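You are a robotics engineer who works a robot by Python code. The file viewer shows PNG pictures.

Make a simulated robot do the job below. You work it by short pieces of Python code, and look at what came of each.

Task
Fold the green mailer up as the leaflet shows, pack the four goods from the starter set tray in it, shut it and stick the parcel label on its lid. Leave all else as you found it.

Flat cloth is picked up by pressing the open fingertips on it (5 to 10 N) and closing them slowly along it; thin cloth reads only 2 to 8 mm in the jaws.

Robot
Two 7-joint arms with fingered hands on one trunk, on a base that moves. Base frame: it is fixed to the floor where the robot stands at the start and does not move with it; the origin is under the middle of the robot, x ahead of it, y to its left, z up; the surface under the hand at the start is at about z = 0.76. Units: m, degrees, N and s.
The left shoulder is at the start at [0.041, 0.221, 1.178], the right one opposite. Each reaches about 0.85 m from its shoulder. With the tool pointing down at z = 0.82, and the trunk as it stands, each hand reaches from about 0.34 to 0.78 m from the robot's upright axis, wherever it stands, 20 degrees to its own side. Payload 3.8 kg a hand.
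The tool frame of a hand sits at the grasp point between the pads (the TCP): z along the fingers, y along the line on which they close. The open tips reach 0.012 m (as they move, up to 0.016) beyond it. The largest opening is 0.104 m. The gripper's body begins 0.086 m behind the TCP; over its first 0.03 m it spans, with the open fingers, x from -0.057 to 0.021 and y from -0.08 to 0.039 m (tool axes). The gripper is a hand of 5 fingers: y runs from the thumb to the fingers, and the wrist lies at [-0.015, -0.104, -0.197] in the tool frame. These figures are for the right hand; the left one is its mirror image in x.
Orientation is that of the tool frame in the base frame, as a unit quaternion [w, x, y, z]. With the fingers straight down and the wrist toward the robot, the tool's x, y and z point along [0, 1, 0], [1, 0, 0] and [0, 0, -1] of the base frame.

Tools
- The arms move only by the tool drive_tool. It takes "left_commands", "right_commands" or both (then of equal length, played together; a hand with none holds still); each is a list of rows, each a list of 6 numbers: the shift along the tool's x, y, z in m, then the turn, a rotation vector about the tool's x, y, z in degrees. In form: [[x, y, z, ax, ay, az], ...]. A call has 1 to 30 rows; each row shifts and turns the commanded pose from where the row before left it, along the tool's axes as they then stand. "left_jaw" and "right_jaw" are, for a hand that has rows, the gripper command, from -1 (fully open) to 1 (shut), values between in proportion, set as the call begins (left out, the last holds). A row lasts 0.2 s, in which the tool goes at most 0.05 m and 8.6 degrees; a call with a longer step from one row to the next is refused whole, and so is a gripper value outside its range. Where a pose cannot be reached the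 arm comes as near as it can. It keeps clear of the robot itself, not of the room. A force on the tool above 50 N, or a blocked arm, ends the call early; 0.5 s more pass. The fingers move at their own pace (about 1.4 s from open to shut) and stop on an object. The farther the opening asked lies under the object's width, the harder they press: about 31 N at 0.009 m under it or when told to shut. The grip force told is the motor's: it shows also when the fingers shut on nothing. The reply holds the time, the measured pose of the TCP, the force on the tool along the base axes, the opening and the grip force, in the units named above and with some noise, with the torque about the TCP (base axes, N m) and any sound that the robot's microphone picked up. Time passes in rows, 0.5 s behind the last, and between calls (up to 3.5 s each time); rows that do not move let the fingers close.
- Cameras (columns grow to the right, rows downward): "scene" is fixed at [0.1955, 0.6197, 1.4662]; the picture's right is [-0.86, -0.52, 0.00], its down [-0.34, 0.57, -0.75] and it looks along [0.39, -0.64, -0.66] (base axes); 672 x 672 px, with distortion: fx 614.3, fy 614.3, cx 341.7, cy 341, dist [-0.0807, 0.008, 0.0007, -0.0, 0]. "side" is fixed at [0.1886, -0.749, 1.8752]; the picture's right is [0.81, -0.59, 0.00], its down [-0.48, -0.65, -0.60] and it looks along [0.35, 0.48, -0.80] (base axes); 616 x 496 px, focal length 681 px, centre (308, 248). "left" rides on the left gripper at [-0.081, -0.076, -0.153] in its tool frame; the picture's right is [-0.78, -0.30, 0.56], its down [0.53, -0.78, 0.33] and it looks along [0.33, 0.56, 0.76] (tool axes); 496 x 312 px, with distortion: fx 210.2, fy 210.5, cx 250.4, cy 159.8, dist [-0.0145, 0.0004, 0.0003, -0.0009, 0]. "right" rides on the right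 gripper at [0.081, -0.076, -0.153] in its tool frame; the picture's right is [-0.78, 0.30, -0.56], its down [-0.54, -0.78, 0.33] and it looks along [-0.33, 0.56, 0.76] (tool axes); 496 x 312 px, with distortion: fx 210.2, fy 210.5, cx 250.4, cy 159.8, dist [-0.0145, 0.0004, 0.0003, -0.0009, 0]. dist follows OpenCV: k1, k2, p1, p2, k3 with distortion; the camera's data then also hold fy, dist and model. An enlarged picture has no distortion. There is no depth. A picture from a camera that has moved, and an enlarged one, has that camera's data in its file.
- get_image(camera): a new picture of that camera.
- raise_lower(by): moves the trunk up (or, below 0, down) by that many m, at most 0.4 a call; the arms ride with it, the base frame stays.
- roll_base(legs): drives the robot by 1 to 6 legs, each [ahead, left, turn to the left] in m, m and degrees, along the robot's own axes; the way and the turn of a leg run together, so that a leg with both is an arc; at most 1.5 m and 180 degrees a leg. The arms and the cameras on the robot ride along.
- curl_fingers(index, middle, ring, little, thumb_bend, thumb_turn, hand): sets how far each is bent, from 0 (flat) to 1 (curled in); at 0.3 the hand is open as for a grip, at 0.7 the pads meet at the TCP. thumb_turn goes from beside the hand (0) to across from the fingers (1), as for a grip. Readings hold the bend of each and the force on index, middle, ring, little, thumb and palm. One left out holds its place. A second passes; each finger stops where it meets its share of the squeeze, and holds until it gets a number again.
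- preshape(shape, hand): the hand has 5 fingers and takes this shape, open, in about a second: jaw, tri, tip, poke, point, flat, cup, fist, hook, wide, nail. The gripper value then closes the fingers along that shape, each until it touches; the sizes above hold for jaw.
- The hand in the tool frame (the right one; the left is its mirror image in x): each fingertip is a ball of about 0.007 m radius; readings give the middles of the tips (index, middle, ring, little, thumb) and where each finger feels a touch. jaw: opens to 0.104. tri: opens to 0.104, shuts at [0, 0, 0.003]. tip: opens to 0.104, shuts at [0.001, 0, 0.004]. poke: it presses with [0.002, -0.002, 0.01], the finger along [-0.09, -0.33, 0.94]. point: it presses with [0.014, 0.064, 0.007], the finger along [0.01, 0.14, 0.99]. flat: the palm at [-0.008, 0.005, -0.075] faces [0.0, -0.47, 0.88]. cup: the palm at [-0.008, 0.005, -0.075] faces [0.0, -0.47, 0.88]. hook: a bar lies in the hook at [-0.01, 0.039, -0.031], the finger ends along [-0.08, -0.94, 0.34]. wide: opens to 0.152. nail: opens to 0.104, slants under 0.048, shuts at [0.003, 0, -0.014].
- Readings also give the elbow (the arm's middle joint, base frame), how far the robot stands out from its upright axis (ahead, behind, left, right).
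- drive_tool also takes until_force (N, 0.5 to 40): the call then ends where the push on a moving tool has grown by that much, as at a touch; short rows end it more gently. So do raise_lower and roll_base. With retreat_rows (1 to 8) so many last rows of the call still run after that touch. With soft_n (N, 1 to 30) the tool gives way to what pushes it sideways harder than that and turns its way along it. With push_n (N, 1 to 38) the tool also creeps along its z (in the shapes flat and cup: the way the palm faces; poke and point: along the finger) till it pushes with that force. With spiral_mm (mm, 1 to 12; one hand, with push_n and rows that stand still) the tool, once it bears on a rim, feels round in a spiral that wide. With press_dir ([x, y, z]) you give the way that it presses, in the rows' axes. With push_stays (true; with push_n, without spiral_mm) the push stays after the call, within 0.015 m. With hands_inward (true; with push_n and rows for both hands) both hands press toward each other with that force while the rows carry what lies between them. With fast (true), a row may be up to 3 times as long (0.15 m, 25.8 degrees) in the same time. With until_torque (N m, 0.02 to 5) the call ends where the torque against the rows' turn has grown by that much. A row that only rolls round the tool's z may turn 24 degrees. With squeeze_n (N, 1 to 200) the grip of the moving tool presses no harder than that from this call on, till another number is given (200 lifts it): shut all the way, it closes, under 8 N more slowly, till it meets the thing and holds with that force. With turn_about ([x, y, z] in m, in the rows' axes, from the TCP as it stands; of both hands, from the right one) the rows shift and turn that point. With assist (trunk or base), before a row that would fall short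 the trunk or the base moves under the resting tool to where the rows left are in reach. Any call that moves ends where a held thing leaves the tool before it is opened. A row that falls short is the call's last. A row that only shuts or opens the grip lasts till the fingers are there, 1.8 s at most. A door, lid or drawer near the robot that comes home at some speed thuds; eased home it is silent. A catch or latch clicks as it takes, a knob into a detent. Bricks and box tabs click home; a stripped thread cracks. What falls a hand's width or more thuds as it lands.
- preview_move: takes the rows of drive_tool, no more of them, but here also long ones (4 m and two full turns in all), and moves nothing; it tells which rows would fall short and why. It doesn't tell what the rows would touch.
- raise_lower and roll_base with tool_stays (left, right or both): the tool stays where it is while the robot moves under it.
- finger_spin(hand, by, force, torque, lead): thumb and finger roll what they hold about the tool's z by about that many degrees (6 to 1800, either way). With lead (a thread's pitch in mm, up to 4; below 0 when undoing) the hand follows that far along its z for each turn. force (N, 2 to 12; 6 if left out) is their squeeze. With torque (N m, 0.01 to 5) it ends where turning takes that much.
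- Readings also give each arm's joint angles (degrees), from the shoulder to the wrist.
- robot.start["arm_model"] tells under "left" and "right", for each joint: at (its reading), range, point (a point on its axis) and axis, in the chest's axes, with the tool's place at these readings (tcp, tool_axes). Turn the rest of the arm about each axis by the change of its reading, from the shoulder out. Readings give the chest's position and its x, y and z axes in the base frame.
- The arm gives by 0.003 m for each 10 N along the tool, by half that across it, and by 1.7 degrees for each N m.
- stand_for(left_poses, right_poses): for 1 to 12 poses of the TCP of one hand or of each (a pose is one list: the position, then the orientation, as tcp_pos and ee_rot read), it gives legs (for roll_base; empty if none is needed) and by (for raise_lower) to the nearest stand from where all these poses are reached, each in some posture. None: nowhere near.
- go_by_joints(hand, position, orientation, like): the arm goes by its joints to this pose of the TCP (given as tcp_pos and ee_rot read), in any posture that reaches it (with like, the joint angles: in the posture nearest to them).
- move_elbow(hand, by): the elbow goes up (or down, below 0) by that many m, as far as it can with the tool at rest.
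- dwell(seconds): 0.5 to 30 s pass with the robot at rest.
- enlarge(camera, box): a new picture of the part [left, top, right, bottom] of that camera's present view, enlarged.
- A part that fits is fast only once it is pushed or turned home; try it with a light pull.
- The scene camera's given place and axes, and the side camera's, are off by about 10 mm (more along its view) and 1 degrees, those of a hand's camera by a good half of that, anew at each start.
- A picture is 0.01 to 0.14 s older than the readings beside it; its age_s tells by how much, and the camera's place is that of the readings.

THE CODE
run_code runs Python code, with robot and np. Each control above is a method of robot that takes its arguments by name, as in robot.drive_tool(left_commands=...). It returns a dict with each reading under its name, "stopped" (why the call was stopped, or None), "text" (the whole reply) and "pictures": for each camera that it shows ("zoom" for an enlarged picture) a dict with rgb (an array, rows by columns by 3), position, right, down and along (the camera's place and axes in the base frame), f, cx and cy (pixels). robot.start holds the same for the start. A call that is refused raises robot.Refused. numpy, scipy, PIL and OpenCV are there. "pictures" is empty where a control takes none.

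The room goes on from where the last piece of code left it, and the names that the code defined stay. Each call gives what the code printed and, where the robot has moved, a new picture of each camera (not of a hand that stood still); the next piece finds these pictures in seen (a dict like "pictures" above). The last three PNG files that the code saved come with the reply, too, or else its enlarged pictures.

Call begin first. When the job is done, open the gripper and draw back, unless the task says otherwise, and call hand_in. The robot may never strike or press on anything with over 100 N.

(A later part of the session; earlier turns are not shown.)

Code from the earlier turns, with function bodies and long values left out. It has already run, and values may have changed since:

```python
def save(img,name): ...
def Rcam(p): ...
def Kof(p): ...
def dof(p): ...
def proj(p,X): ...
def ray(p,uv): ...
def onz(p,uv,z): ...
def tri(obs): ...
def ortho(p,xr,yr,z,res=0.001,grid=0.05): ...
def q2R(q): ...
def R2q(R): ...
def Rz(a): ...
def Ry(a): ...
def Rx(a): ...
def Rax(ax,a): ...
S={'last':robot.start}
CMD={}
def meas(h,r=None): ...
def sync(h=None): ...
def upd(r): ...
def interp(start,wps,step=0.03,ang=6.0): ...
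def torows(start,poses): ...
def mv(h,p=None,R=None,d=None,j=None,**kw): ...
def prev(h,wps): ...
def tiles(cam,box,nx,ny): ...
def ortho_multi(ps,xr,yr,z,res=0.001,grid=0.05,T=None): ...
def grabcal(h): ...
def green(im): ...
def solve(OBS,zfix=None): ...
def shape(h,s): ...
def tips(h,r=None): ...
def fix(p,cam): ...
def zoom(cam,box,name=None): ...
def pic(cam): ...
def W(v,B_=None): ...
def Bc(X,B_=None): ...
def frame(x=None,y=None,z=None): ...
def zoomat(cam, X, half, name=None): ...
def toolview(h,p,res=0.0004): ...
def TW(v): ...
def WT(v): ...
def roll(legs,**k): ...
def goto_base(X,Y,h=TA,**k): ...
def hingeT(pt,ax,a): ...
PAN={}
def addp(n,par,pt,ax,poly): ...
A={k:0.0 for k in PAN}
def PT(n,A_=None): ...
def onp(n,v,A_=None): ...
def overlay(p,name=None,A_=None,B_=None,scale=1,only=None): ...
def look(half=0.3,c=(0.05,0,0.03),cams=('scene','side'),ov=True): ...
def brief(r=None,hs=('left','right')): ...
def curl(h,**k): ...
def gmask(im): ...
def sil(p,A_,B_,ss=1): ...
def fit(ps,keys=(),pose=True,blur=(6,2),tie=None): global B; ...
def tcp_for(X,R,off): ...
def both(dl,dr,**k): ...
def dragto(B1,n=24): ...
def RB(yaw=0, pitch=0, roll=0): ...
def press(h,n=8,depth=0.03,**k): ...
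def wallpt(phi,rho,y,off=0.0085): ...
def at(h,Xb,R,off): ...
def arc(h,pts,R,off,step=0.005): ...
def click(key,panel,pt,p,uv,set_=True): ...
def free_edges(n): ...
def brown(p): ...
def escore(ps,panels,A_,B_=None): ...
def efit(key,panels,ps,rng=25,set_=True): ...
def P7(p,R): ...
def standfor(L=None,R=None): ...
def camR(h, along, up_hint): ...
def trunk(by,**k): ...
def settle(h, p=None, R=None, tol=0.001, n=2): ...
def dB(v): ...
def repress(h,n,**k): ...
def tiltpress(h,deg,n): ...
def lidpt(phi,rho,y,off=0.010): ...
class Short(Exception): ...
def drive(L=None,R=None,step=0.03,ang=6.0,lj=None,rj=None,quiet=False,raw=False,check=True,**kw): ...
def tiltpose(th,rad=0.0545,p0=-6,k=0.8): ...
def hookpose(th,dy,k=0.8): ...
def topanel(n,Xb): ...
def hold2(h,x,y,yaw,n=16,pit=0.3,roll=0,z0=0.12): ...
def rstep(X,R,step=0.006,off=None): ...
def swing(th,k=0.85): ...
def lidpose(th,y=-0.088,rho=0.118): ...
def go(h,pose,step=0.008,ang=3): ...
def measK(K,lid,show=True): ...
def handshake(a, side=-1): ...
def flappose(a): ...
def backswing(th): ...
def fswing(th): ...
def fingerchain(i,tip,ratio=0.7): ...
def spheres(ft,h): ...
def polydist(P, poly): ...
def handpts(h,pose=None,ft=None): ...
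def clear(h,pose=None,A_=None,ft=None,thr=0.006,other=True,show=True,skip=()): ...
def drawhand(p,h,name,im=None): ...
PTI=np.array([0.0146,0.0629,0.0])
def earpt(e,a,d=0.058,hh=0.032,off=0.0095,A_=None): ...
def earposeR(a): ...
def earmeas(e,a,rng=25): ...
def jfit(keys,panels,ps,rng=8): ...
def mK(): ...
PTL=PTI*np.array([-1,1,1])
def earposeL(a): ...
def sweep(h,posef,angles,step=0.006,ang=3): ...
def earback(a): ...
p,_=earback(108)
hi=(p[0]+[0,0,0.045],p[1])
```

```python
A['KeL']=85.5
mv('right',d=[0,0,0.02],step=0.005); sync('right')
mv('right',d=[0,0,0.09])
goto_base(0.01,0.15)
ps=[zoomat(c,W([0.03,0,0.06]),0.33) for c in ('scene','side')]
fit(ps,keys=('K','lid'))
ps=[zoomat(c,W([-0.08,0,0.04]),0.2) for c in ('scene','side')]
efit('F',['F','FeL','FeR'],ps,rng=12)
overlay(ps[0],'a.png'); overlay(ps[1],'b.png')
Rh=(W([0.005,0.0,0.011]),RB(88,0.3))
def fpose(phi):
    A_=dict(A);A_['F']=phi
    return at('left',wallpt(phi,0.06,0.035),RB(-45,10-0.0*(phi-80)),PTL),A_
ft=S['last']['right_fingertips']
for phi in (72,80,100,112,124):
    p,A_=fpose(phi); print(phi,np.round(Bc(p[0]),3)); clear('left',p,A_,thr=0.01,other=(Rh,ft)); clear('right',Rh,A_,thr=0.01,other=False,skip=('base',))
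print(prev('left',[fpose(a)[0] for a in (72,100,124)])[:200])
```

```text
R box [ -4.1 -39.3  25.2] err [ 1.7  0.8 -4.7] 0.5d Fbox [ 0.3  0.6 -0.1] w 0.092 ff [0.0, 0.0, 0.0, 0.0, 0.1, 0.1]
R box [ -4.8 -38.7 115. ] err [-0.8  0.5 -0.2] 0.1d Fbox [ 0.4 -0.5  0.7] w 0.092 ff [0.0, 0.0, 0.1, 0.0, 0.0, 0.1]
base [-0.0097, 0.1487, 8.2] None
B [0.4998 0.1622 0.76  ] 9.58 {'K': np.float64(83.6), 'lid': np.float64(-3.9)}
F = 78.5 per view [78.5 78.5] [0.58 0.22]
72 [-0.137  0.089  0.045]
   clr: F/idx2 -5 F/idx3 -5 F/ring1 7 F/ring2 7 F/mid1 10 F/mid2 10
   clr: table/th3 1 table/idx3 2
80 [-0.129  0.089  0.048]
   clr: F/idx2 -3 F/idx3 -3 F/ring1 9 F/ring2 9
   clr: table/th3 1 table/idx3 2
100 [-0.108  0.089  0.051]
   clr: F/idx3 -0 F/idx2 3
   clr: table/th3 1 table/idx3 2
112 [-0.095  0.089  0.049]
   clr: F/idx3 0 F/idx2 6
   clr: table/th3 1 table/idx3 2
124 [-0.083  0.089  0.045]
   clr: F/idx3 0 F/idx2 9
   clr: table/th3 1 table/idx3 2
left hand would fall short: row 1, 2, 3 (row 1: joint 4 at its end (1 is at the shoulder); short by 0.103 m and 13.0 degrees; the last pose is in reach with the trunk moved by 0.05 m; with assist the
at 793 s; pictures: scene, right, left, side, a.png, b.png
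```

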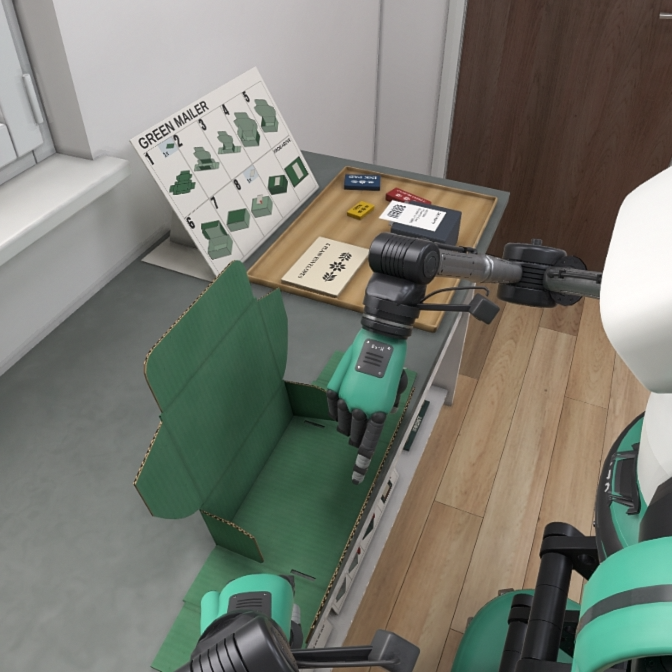

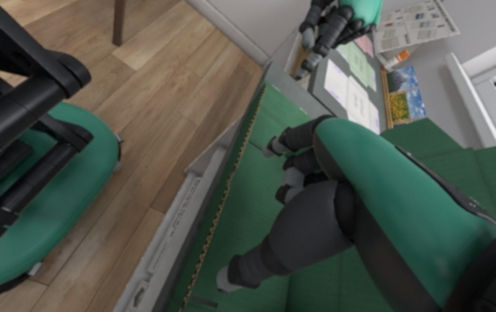

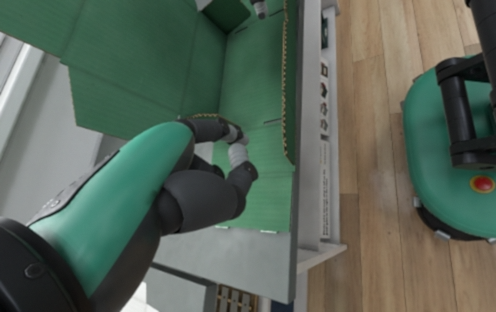

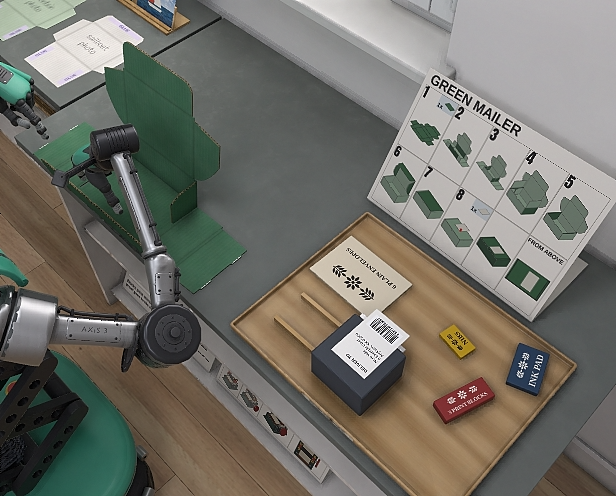

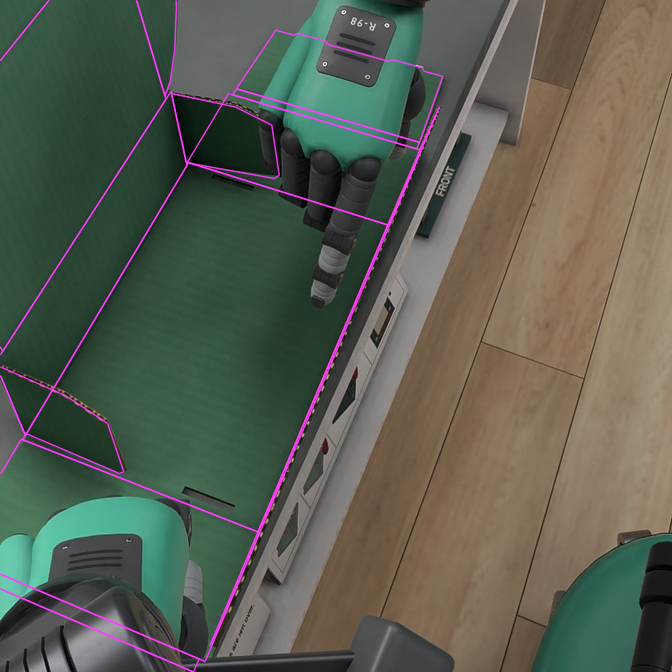

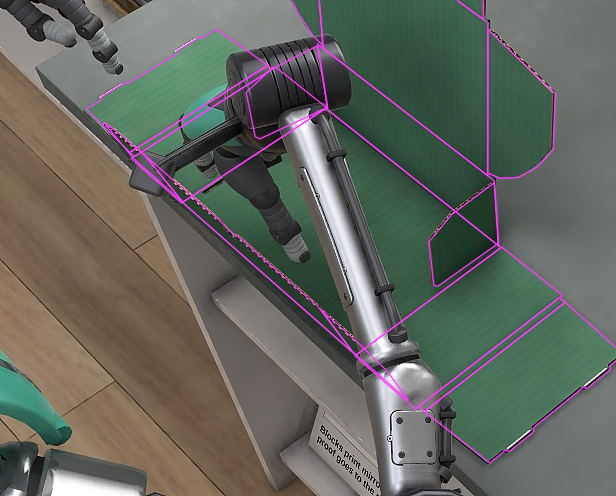

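```python
trunk(0.10)
goto_base(-0.03,0.15)
def fpose(phi):
    A_=dict(A);A_['F']=phi
    return at('left',wallpt(phi,0.06,0.035),RB(-45,22),PTL),A_
print(prev('left',[fpose(a)[0] for a in (70,100,124)])[:300])
print(prev('right',[Rh])[:300])
def fear(e,a,hand,d=0.058,yaw0=None,k=0.5,pit=20):
    X,A_=earpt(e,a,d=d,hh=0.04); s=1 if hand=='right' else -1
    return at(hand,X,RB(s*(45+0.3*a),pit),PTI*np.array([s,1,1])),A_
A0=dict(A); A['F']=88
for a in (-12,0,30,60,90,122):
    p,A_=fear('FeL',a,'left'); print(a,np.round(Bc(p[0]),3)); clear('left',p,A_,thr=0.01,other=False)
print(prev('left',[fear('FeL',a,'left')[0] for a in (-12,0,45,90,124)])[:300])
print(prev('right',[fear('FeR',a,'right')[0] for a in (-12,0,45,90,124)])[:300])
A.update(A0)
```

```text
chest [0.0183 0.1485 1.1637] [-0.236, 0.22] None
base [-0.0542, 0.1427, 8.3] None
every row is in reach
left fingertips at the last pose, as now bent (base frame): [[0.415, 0.258, 0.816], [0.358, 0.326, 0.842], [0.364, 0.342, 0.847], [0.369, 0.353, 0.85], [0.381, 0.277, 0.829]]
every row is in reach
right fingertips at the last pose, as now bent (base frame): [[0.468, 0.29, 0.771], [0.485, 0.23, 0.82], [0.501, 0.229, 0.829], [0.513, 0.229, 0.835], [0.483, 0.173, 0.77]]
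-12 [-0.134  0.22   0.019]
   clr: FeL/idx3 1 FeL/idx2 2
0 [-0.119  0.225  0.02 ]
   clr: FeL/idx3 1 FeL/idx2 2
30 [-0.08   0.226  0.021]
   clr: FeL/idx3 1 FeL/idx2 4
60 [-0.046  0.212  0.022]
   clr: FeL/idx3 1 FeL/idx2 5
90 [-0.024  0.185  0.022]
   clr: FeL/idx3 1 FeL/idx2 5
122 [-0.018  0.153  0.022]
   clr: FeL/idx3 1 FeL/idx2 5
every row is in reach
left fingertips at the last pose, as now bent (base frame): [[0.431, 0.316, 0.803], [0.428, 0.404, 0.833], [0.442, 0.413, 0.838], [0.453, 0.419, 0.841], [0.416, 0.352, 0.817]]
every row is in reach
right fingertips at the last pose, as now bent (base frame): [[0.476, 0.135, 0.801], [0.487, 0.06, 0.826], [0.503, 0.055, 0.834], [0.516, 0.052, 0.839], [0.48, 0.024, 0.761]]
at 800 s; pictures: scene, right, left, side
```

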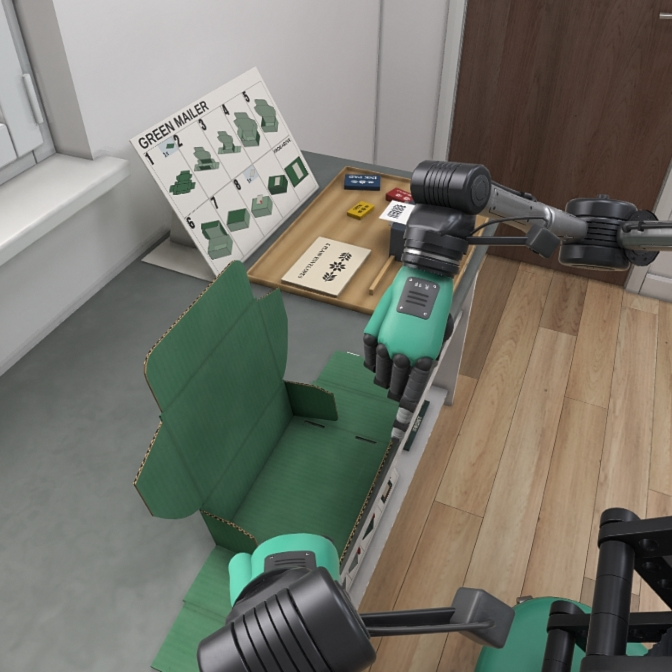

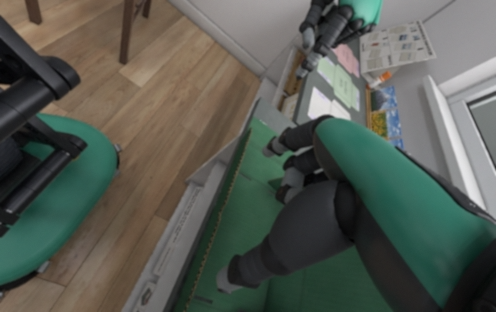

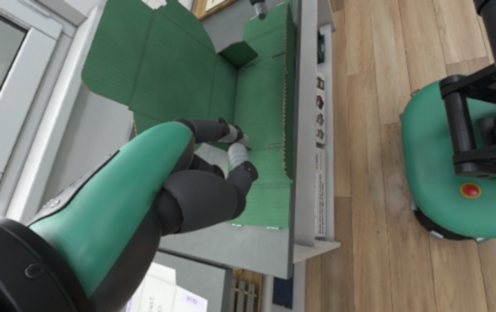

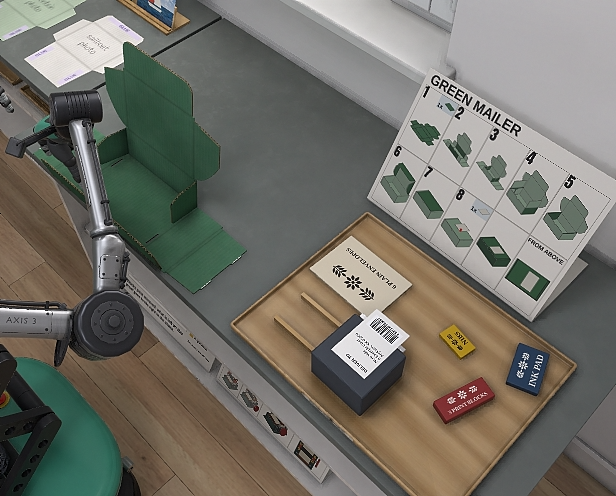

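```python
drive(R=[(W([0.0,0.0,0.2]),RB(88,0.3))])
hold2('right',0.0,0.0,88,n=18)
p,_=fpose(66); hi=(p[0]+dB([-0.01,0.02,0.12]),p[1])
drive(L=[hi]); drive(L=[p],step=0.02); sync('left')
for phi in (80,100,124):
    q,A_=fpose(phi); clear('left',q,A_,thr=0.01)
sweep('left',fpose,[72,80,90,100,108,115,120])
ps=[zoomat(c,W([-0.06,0,0.04]),0.2) for c in ('scene','side')]
A['F']=118; efit('F',['F','FeL','FeR'],ps,rng=12)
overlay(ps[0],'a.png'); overlay(ps[1],'b.png')
```

```text
R box [ -1.6   3.1 200.3] err [-2.1  2.7  0.3] 0.3d Fbox [-0.8 -0.1 -0.7] w 0.092 ff [0.0, 0.0, 0.0, 0.1, 0.0, 0.0]
R box [-0.9  2.5 10. ] err [0. 0. 0.] 0.0d Fbox [-0.9 -1.5 18.9] w 0.0904 ff [11.3, 0.1, 0.0, 0.0, 8.0, 0.0]
Traceback (most recent call last):
  File "code105", line 4, in <module>
    drive(L=[hi]); drive(L=[p],step=0.02); sync('left')
    ~~~~~^^^^^^^^
  File "code45", line 16, in drive
    if 'fall short' in t: raise Short(t.split('fingertips')[0][:500])
                          ^^^^^^^^^^^^^^^^^^^^^^^^^^^^^^^^^^^^^^^^^^^
Short: left hand would fall short: row 6 (row 6: joint 4 at its end (1 is at the shoulder); short by 0.016 m and 3.0 degrees; the last pose is in reach with the trunk moved by 0.05 m; with assist the robot looks for a place from which the rows are in reach)
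left
at 811 s; pictures: scene, right, side
```

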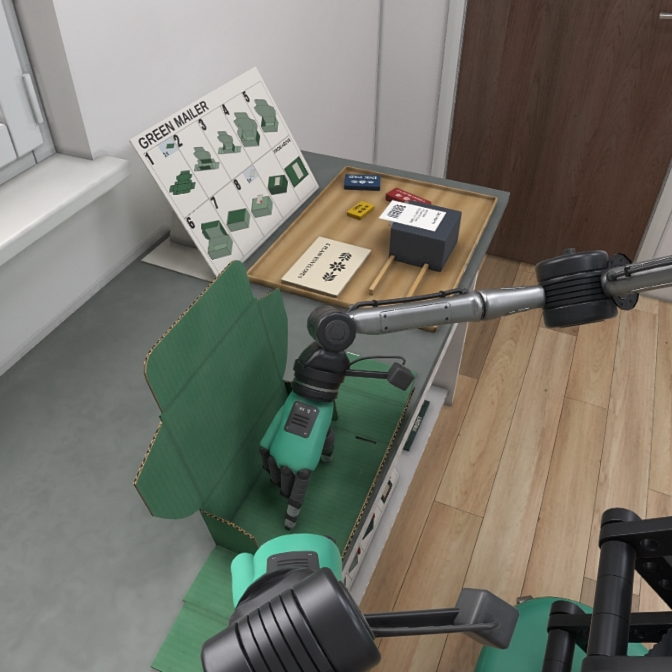

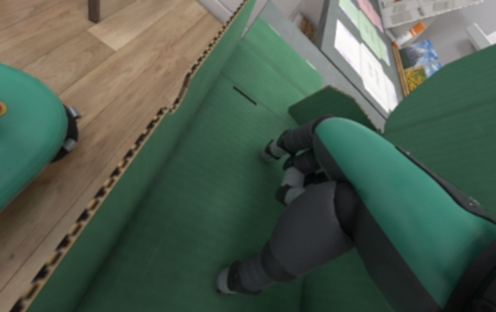

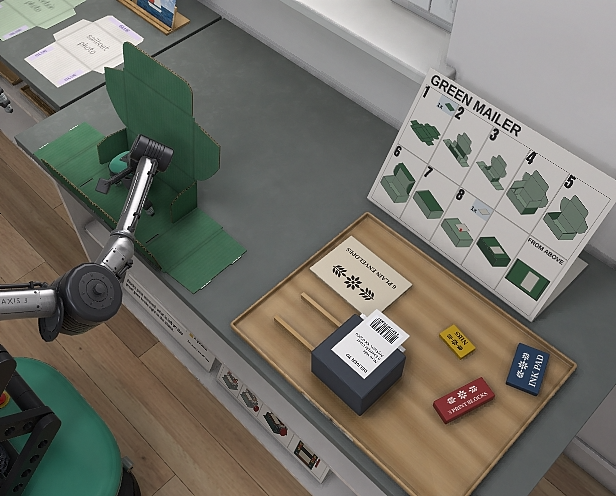

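```python
hi=(p[0]+dB([-0.003,0.01,0.065]),p[1])
for q in interp(CMD['left'],[hi,p],0.03,10): print(np.round(Bc(q[0]),3),end=''); clear('left',q,thr=0.012)
drive(L=[hi]); drive(L=[p],step=0.02); sync('left')
for phi in (80,100,124):
    q,A_=fpose(phi); clear('left',q,A_,thr=0.01)
sweep('left',fpose,[72,80,90,100,108,115,120])
ps=[zoomat(c,W([-0.06,0,0.04]),0.2) for c in ('scene','side')]
A['F']=118; efit('F',['F','FeL','FeR'],ps,rng=12)
overlay(ps[0],'a.png'); overlay(ps[1],'b.png')
```

```text
[-0.123  0.228  0.197]   clr: 
[-0.126  0.206  0.18 ]   clr: 
[-0.129  0.184  0.163]   clr: 
[-0.133  0.162  0.146]   clr: 
[-0.136  0.14   0.128]   clr: 
[-0.139  0.118  0.111]   clr: 
[-0.143  0.097  0.094]   clr: 
[-0.142  0.093  0.073]   clr: 
[-0.141  0.09   0.051]   clr: F/idx3 10
[-0.14   0.087  0.029]   clr: F/idx2 12 F/idx3 12
L box [-145.4   97.1   91.7] err [-2.9  0.  -2.6] 0.3d Fbox [ 0.4  0.1 -0.4] w 0.0 ff [0.1, 0.1, 0.1, 0.0, 0.1, 0.0]
L box [-142.7   87.7   27.2] err [-3.2  0.6 -2.1] 0.3d Fbox [-0.1  0.6  0. ] w 0.0 ff [0.1, 0.0, 0.0, 0.1, 0.1, 0.0]
   clr: F/idx2 -0 F/idx3 -0 F/lit1 5 F/lit2 5 FeL/lit1 7 FeL/lit2 7 F/ring1 7 F/ring2 7
   clr: F/idx3 -0 F/idx2 5
   clr: F/idx3 0
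72 [0.0, 0.0, 0.0, 0.0, 0.0, 0.1] [-0.   0.3  0.3] err [0.5 0.4 2.2] hold [9.6, 0.1, 0.0, 0.0, 8.4, 0.1]  
80 [0.7, 0.1, 0.1, 0.0, 0.1, 0.0] [-0.8  0.   0.1] err [ 0.1 -0.6  1.3] hold [9.7, 0.0, 0.0, 0.0, 8.6, 0.0]  
90 [1.2, 0.0, 0.0, 0.1, 0.0, 0.0] [-1.4  0.1 -0.3] err [ 0.6 -0.5  2. ] hold [11.5, 0.0, 0.0, 0.0, 6.8, 0.0]  
100 [2.0, 0.0, 0.0, 0.0, 0.1, 0.0] [-2.3 -0.3 -0.2] err [0.1 1.4 1.9] hold [10.3, 0.0, 0.1, 0.0, 8.1, 0.0]  
108 [2.4, 0.0, 0.0, 0.0, 0.0, 0.0] [-2.4  0.   0.7] err [1.1 0.4 1.5] hold [9.7, 0.1, 0.0, 0.0, 8.4, 0.0]  
115 [2.8, 0.1, 0.0, 0.1, 0.1, 0.0] [-3.3  1.1  0.2] err [1.6 0.2 1.5] hold [10.3, 0.0, 0.1, 0.1, 7.9, 0.0]  
120 [3.8, 0.1, 0.0, 0.1, 0.1, 0.1] [-3.9  0.5  0. ] err [ 0.4 -1.5  1.7] hold [10.3, 0.1, 0.1, 0.1, 8.1, 0.0]  
F = 120.0 per view [120. 120.] [0.19 0.05]
at 826 s; pictures: scene, left, side, a.png, b.png
```

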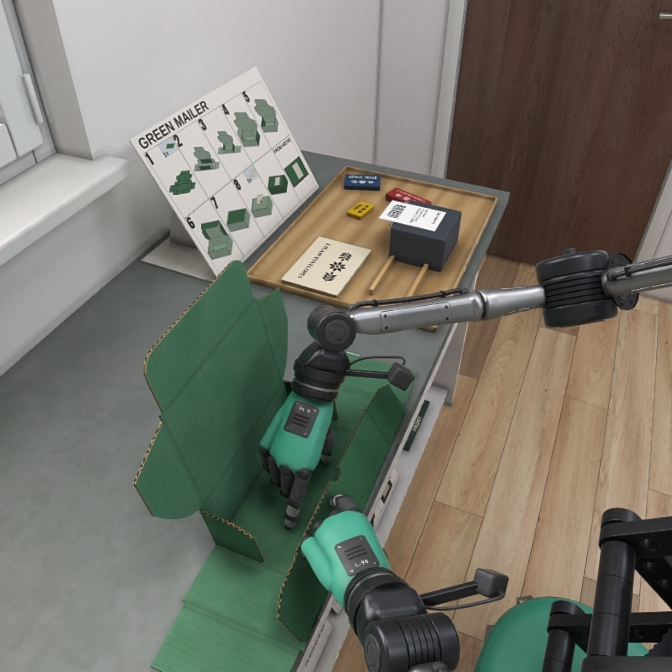

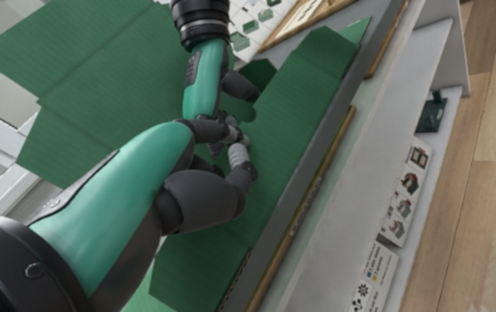

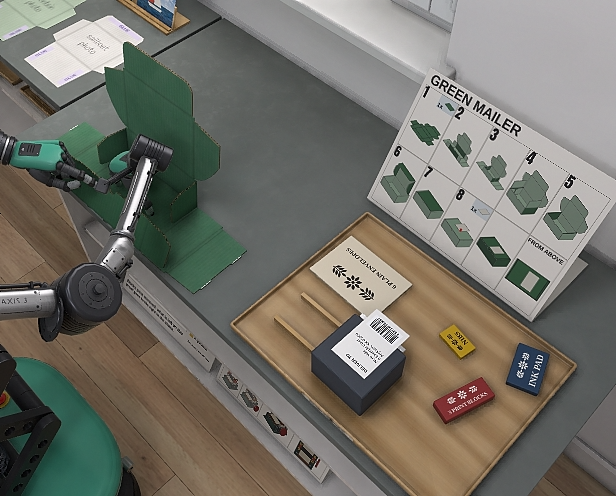

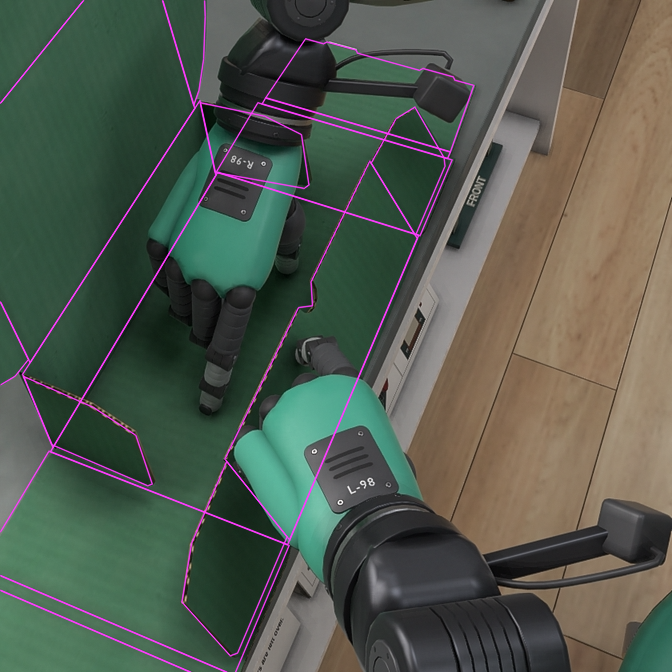

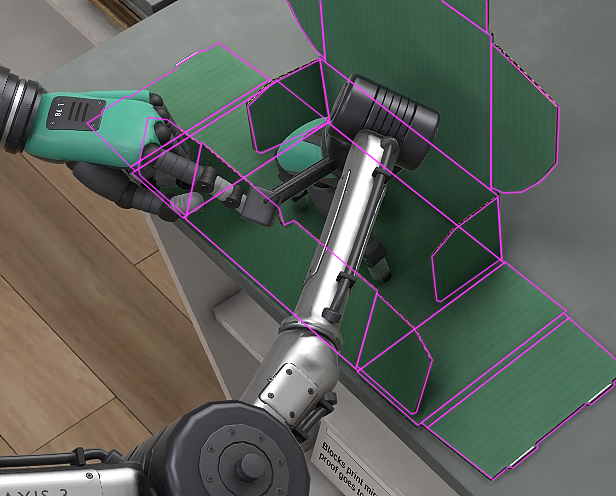

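```python
sweep('left',fpose,[122.5,110,95,80,72])
ps=[zoomat(c,W([-0.06,0,0.04]),0.2) for c in ('scene','side')]
A['F']=89; efit('F',['F','FeL','FeR'],ps,rng=12)
overlay(ps[0],'a.png'); overlay(ps[1],'b.png')
for a in (-12,0,30,60,90,122):
    p,A_=fear('FeL',a,'left'); print(a,np.round(Bc(p[0]),3)); clear('left',p,A_,thr=0.012)
```

```text
122.5 [3.7, 0.0, 0.0, 0.0, 0.1, 0.0] [-2.5 -0.3  0.4] err [ 1.5 -2.   1.8] hold [10.2, 0.1, 0.0, 0.0, 7.9, 0.0]  
110 [1.6, 0.0, 0.0, 0.0, 0.1, 0.1] [-1.5 -0.6  0.6] err [2.7 0.  1.4] hold [8.6, 0.0, 0.0, 0.0, 9.8, 0.1]  
95 [0.5, 0.0, 0.0, 0.0, 0.0, 0.1] [-0.9  0.3  0.2] err [ 0.8 -0.2  1. ] hold [10.1, 0.0, 0.0, 0.0, 8.2, 0.1]  
80 [0.0, 0.0, 0.0, 0.1, 0.1, 0.1] [-0.2 -0.2 -0.4] err [ 1.  -1.8  1.6] hold [10.2, 0.0, 0.1, 0.1, 7.8, 0.0]  
72 [0.0, 0.0, 0.0, 0.1, 0.0, 0.0] [-0.7 -0.2 -0.1] err [1.  0.  1.9] hold [10.3, 0.0, 0.0, 0.1, 8.1, 0.1]  
F = 93.0 per view [93. 93.] [0.39 0.22]
-12 [-0.13   0.22   0.021]
   clr: FeL/idx3 1 FeL/idx2 3
0 [-0.115  0.225  0.02 ]
   clr: FeL/idx3 1 FeL/idx2 4
30 [-0.077  0.226  0.019]
   clr: FeL/idx3 2 FeL/idx2 5
60 [-0.043  0.212  0.018]
   clr: FeL/idx3 2 FeL/idx2 6
90 [-0.021  0.185  0.017]
   clr: FeL/idx3 2 FeL/idx2 6
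122 [-0.014  0.153  0.017]
   clr: FeL/idx3 2 FeL/idx2 5
at 835 s; pictures: scene, left, side, a.png, b.png
```

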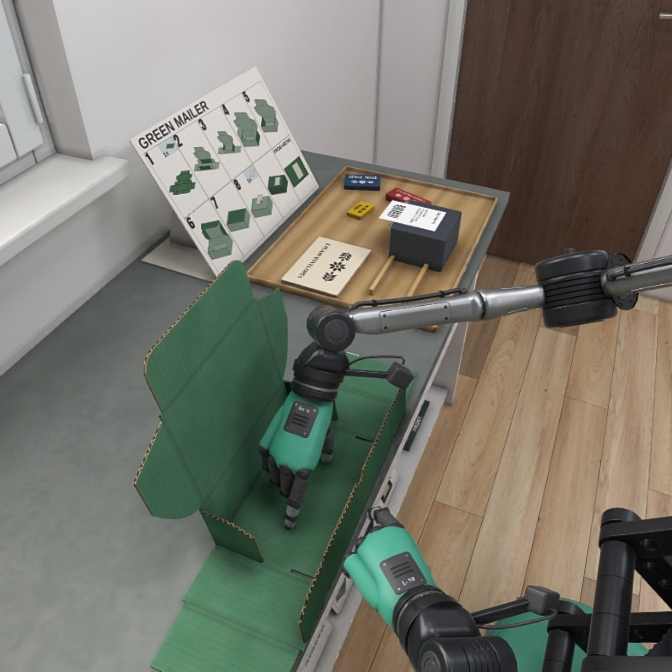

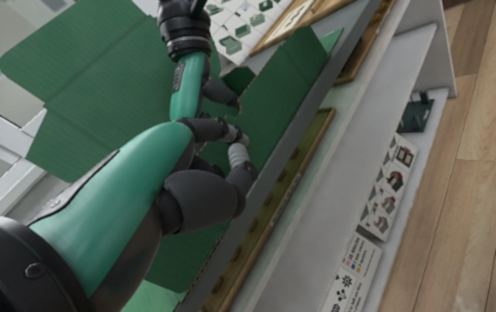

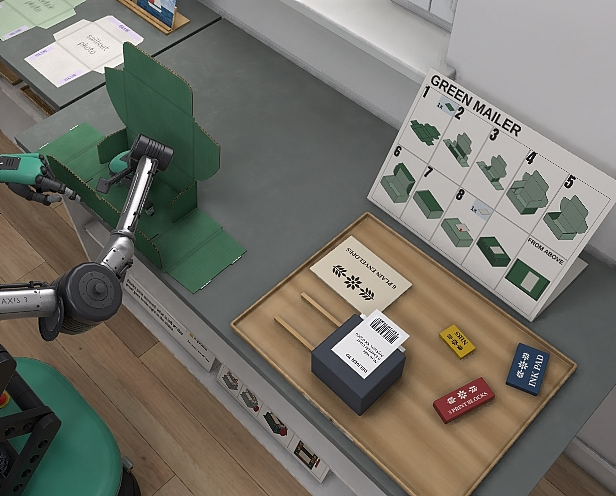

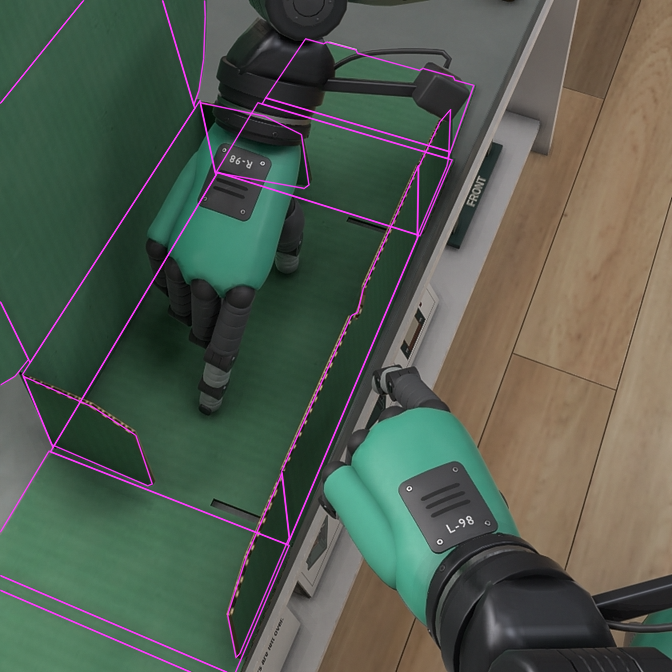

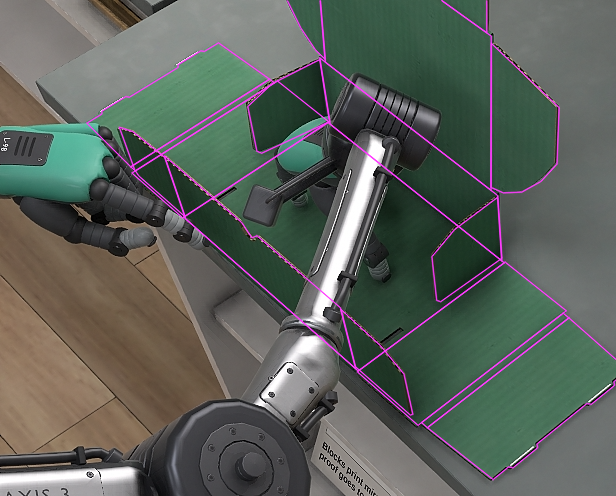

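```python
A['F']=91
def fearL(a):
    X,A_=earpt('FeL',a,d=0.058,hh=0.032); return at('left',X,RB(-(45+0.3*a),20),PTL),A_
for a in (90,120):
    p,A_=fearL(a); clear('left',p,A_,thr=0.012); clear('right',None,A_,thr=0.012,other=False,skip=('base',))
p,_=fearL(-14)
drive(L=[(CMD['left'][0]+dB([-0.012,0.05,0]),CMD['left'][1]),p],step=0.02)
sweep('left',fearL,[0,15,30,45,60,75,90,102,112,118])
Ls=earmeas('FeL',118,rng=15)
```

```text
clr: FeL/idx3 2 FeL/idx2 6
   clr: table/idx3 -0 table/th3 1
   clr: FeL/idx3 2 FeL/idx2 5
   clr: table/idx3 -0 table/th3 1
L box [-131.2  218.6   14.3] err [3.1 0.5 1.9] 0.4d Fbox [ 0.3 -0.5  0.2] w 0.0961 ff [0.0, 0.1, 0.0, 0.0, 0.1, 0.0]
0 [0.0, 0.1, 0.1, 0.0, 0.0, 0.0] [-0.2 -0.3  0.7] err [2.6 1.2 0.6] hold [10.4, 0.0, 0.0, 0.0, 7.9, 0.0]  
15 [1.1, 0.0, 0.1, 0.0, 0.0, 0.1] [-0.6  0.4 -0.4] err [2.3 0.  1.3] hold [10.5, 0.0, 0.0, 0.1, 8.0, 0.1]  
30 [1.1, 0.0, 0.1, 0.1, 0.2, 0.0] [-1.4  0.2  0.1] err [ 1.8 -0.8  2.5] hold [10.1, 0.1, 0.0, 0.0, 7.9, 0.0]  
45 [2.2, 0.0, 0.0, 0.0, 0.0, 0.1] [-1.7  0.7  1.4] err [ 1.5 -1.5  2.2] hold [10.5, 0.0, 0.0, 0.0, 7.5, 0.0]  
60 [1.0, 0.1, 0.0, 0.0, 0.0, 0.0] [-0.8  1.2 -0.7] err [ 3.2 -0.9 -0.8] hold [10.3, 0.0, 0.0, 0.1, 8.3, 0.0]  
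75 [0.7, 0.0, 0.0, 0.1, 0.1, 0.1] [ 1.   0.6 -0.8] err [ 1.8 -1.2  0.1] hold [10.1, 0.0, 0.0, 0.0, 8.4, 0.1]  
90 [0.8, 0.0, 0.0, 0.1, 0.0, 0.1] [-0.8  1.1  0.8] err [ 1.1 -1.1  0.4] hold [10.1, 0.0, 0.1, 0.0, 8.1, 0.0]  
102 [0.7, 0.1, 0.0, 0.0, 0.0, 0.1] [-0.3  1.1  0.2] err [ 0.6  0.1 -0.7] hold [10.1, 0.0, 0.1, 0.0, 8.9, 0.1]  
112 [0.7, 0.0, 0.1, 0.1, 0.0, 0.0] [0.2 1.6 0. ] err [ 1.9 -2.4 -0.1] hold [10.0, 0.1, 0.0, 0.0, 8.5, 0.0]  
118 [0.6, 0.0, 0.0, 0.1, 0.1, 0.1] [-0.   0.9 -0.6] err [ 1.1 -0.1  2.2] hold [9.9, 0.0, 0.1, 0.0, 8.5, 0.0]  
FeL = 119.0 per view [119.  119.5] [0.23 0.26]
at 856 s; pictures: scene, left, side, a.png, b.png
```

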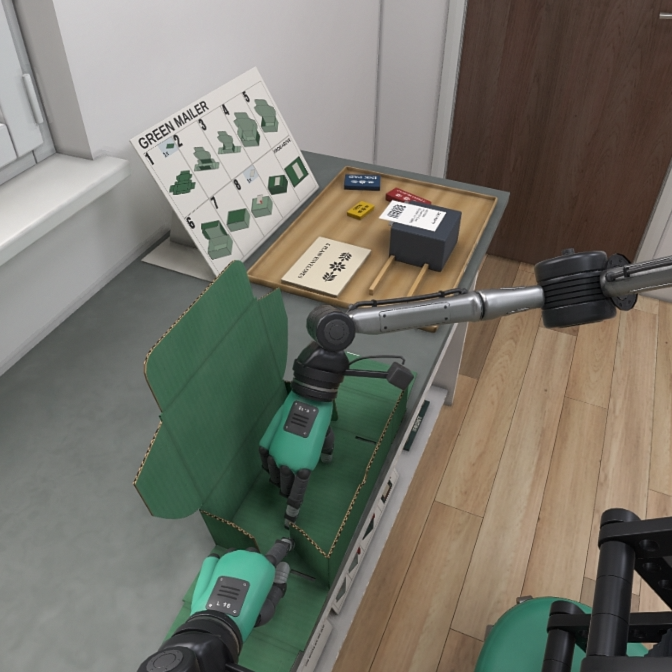

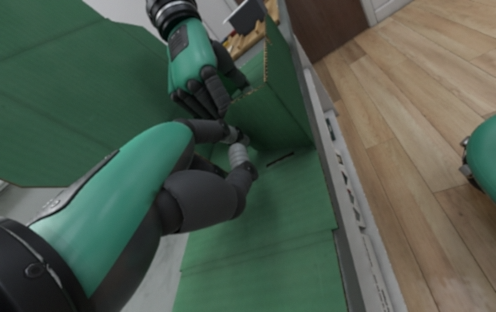

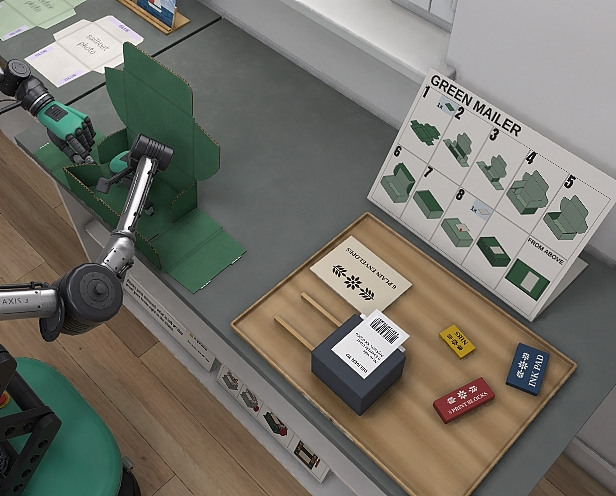

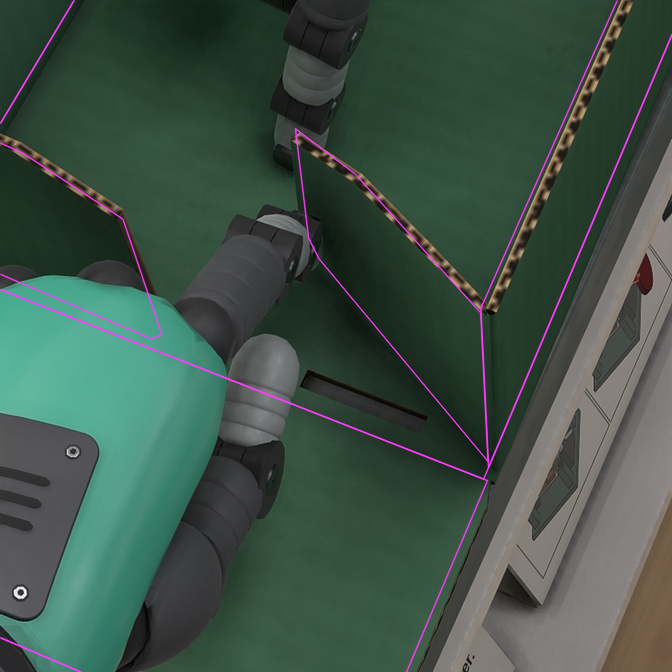

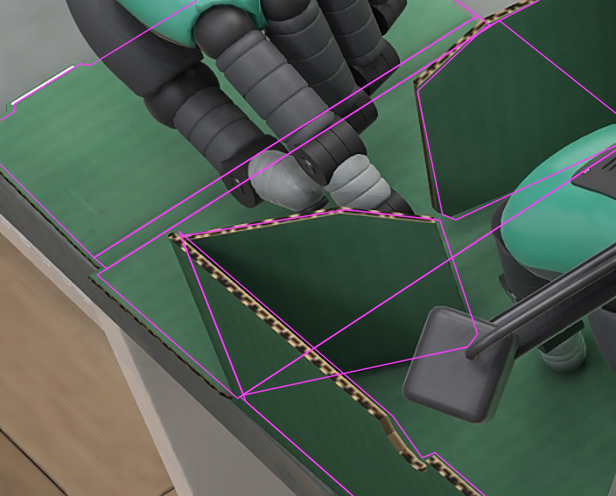

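```python
sweep('left',fearL,[105,90,75])
mv('left',d=dB([0,0.04,0.02]))
mv('left',d=dB([0,0.01,0.07]))
ps=[zoomat(c,W([-0.06,0,0.04]),0.17) for c in ('scene','side')]
efit('F',['F'],ps,rng=12)
Ls=earmeas('FeL',88,rng=15)
```

```text
105 [0.2, 0.0, 0.0, 0.0, 0.0, 0.0] [0.3 0.5 0. ] err [ 1.3 -0.3  1. ] hold [11.2, 0.1, 0.0, 0.1, 7.1, 0.0]  
90 [0.1, 0.1, 0.1, 0.0, 0.0, 0.1] [-0.6 -0.5 -0.2] err [ 1.2 -1.7  1. ] hold [10.2, 0.0, 0.1, 0.0, 8.4, 0.0]  
75 [0.1, 0.0, 0.0, 0.1, 0.0, 0.0] [ 1.  -0.6 -0.5] err [ 1.7 -1.6  1.1] hold [10.2, 0.0, 0.0, 0.0, 7.8, 0.0]  
L box [-29.  239.2  32.7] err [2.5 0.2 1.7] 0.3d Fbox [-0.7  1.   1.6] w 0.0959 ff [0.0, 0.1, 0.0, 0.0, 0.0, 0.1]
L box [-28.6 249.1 103.1] err [2.9 0.2 2.1] 0.2d Fbox [ 0.   0.2 -0.3] w 0.0959 ff [0.1, 0.1, 0.0, 0.0, 0.0, 0.1]
F = 89.0 per view [89. 89.] [0.72 0.45]
FeL = 88.0 per view [87.5 89. ] [0.29 0.26]
at 866 s; pictures: scene, left, side, a.png, b.png
```

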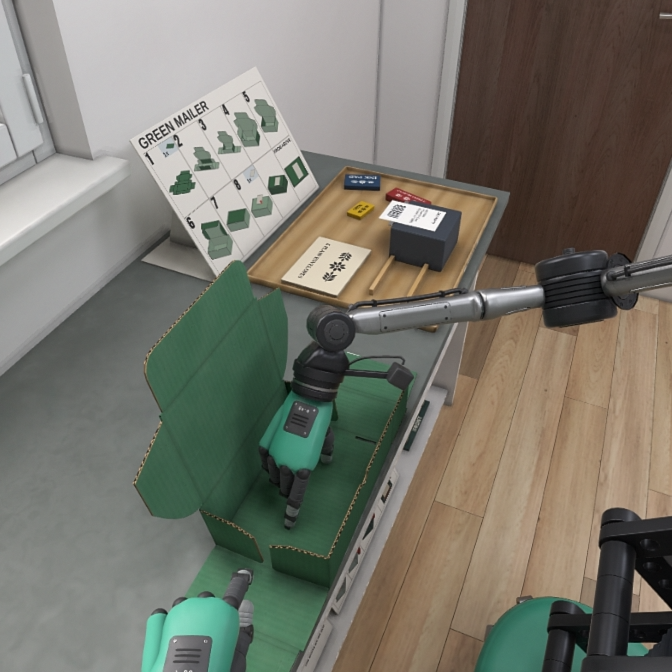

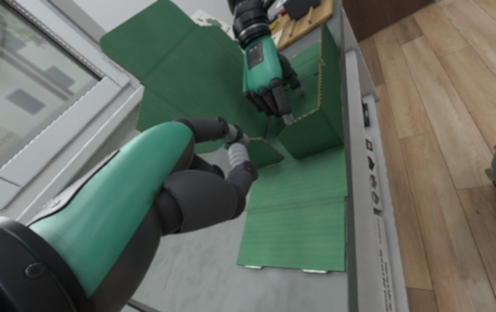

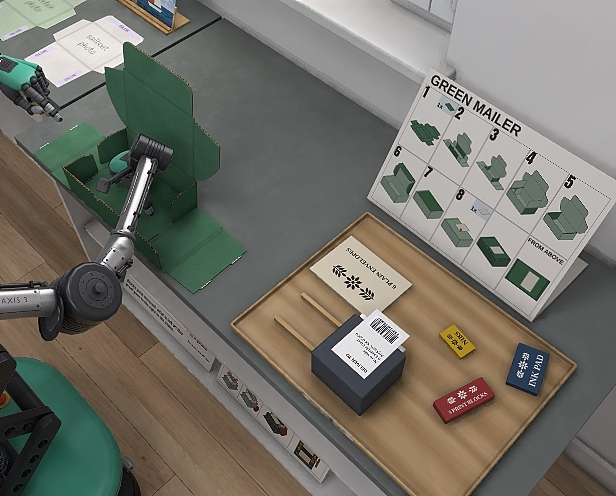

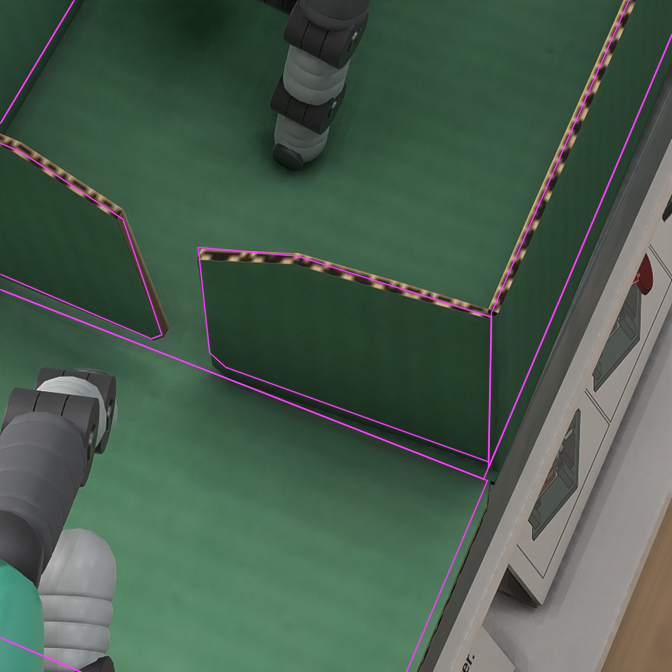

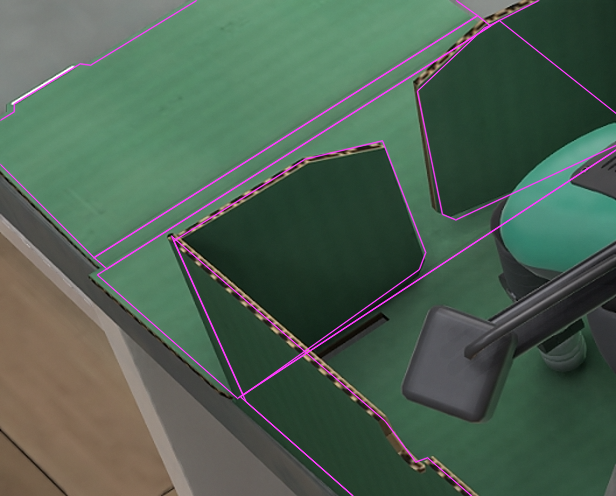

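```python
mv('right',d=[0,0,0.02],step=0.005); sync('right')
mv('right',d=[0,0,0.10])
drive(R=[(W([-0.03,-0.24,0.13]),RB(60,15))])
shape('right','point'); shape('left','tip')
mv('left',d=[0,0,0.03])
Lh=(W([0.0,0.005,0.011]),RB(-88,0.3))
for q in interp(CMD['left'],[(W([0,0.005,0.125]),Lh[1]),Lh],0.04,10): print(np.round(Bc(q[0]),3),end=''); clear('left',q,thr=0.012,skip=('base',))
def fearR(a):
    X,A_=earpt('FeR',a,d=0.058,hh=0.032); return at('right',X,RB((45+0.3*a),20),PTI),A_
for a in (0,90,120):
    p,A_=fearR(a); clear('right',p,A_,thr=0.012,other=(Lh,S['last']['left_fingertips'])); clear('left',Lh,A_,thr=0.012,other=False,skip=('base',))
```

```text
R box [-1.4  2.4 19.4] err [ -0.5  -0.2 -10.6] 1.0d Fbox [ 0.7  0.3 -0.1] w 0.0979 ff [0.0, 0.1, 0.1, 0.1, 0.1, 0.1]
R box [ -2.6  -1.  120.3] err [-0.6 -3.6  0.9] 0.0d Fbox [ 0.4 -0.6 -0.4] w 0.1039 ff [0.1, 0.0, 0.0, 0.0, 0.0, 0.0]
R box [ -30.6 -241.7  129.9] err [-0.3 -1.8 -0.1] 0.4d Fbox [ 0.1  0.2 -0.3] w 0.1039 ff [0.0, 0.1, 0.0, 0.0, 0.1, 0.0]
right point bend [0.27, 0.96, 0.96, 0.96, 1.0, 0.62] tips [[0.014, 0.0616, 0.0011], [-0.0097, -0.008, -0.052], [-0.0247, -0.0109, -0.0579], [-0.037, -0.011, -0.0621], [0.019, 0.0322, -0.0274]]
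left tip bend [0.3, 0.93, 0.96, 0.97, 0.33, 0.97] tips [[-0.0011, 0.0592, 0.002], [0.0091, -0.0041, -0.0477], [0.0248, -0.007, -0.0558], [0.0355, -0.009, -0.0631], [-0.001, -0.0564, 0.0019]]
L box [-27.3 249.7 134. ] err [4.1 1.  3. ] 0.2d Fbox [ 0.  -1.  -0.4] w 0.0932 ff [0.0, 0.0, 0.1, 0.1, 0.0, 0.0]
[-0.027  0.214  0.13 ]   clr: 
[-0.023  0.18   0.129]   clr: 
[-0.018  0.145  0.128]   clr: 
[-0.014  0.11   0.128]   clr: 
[-0.009  0.075  0.127]   clr: 
[-0.005  0.04   0.126]   clr: 
[-0.     0.005  0.125]   clr: 
[-0.     0.005  0.087]   clr: 
[-0.     0.005  0.049]   clr: 
[-0.     0.005  0.011]   clr: table/th3 1 table/idx3 2
   clr: FeR/idx3 2 FeR/idx2 5
   clr: table/th3 1 table/idx3 2
   clr: FeR/idx3 4 FeR/idx2 9
   clr: table/th3 1 table/idx3 2
   clr: FeR/idx3 4 FeR/idx2 8
   clr: table/th3 1 table/idx3 2
at 877 s; pictures: scene, right, left, side
```

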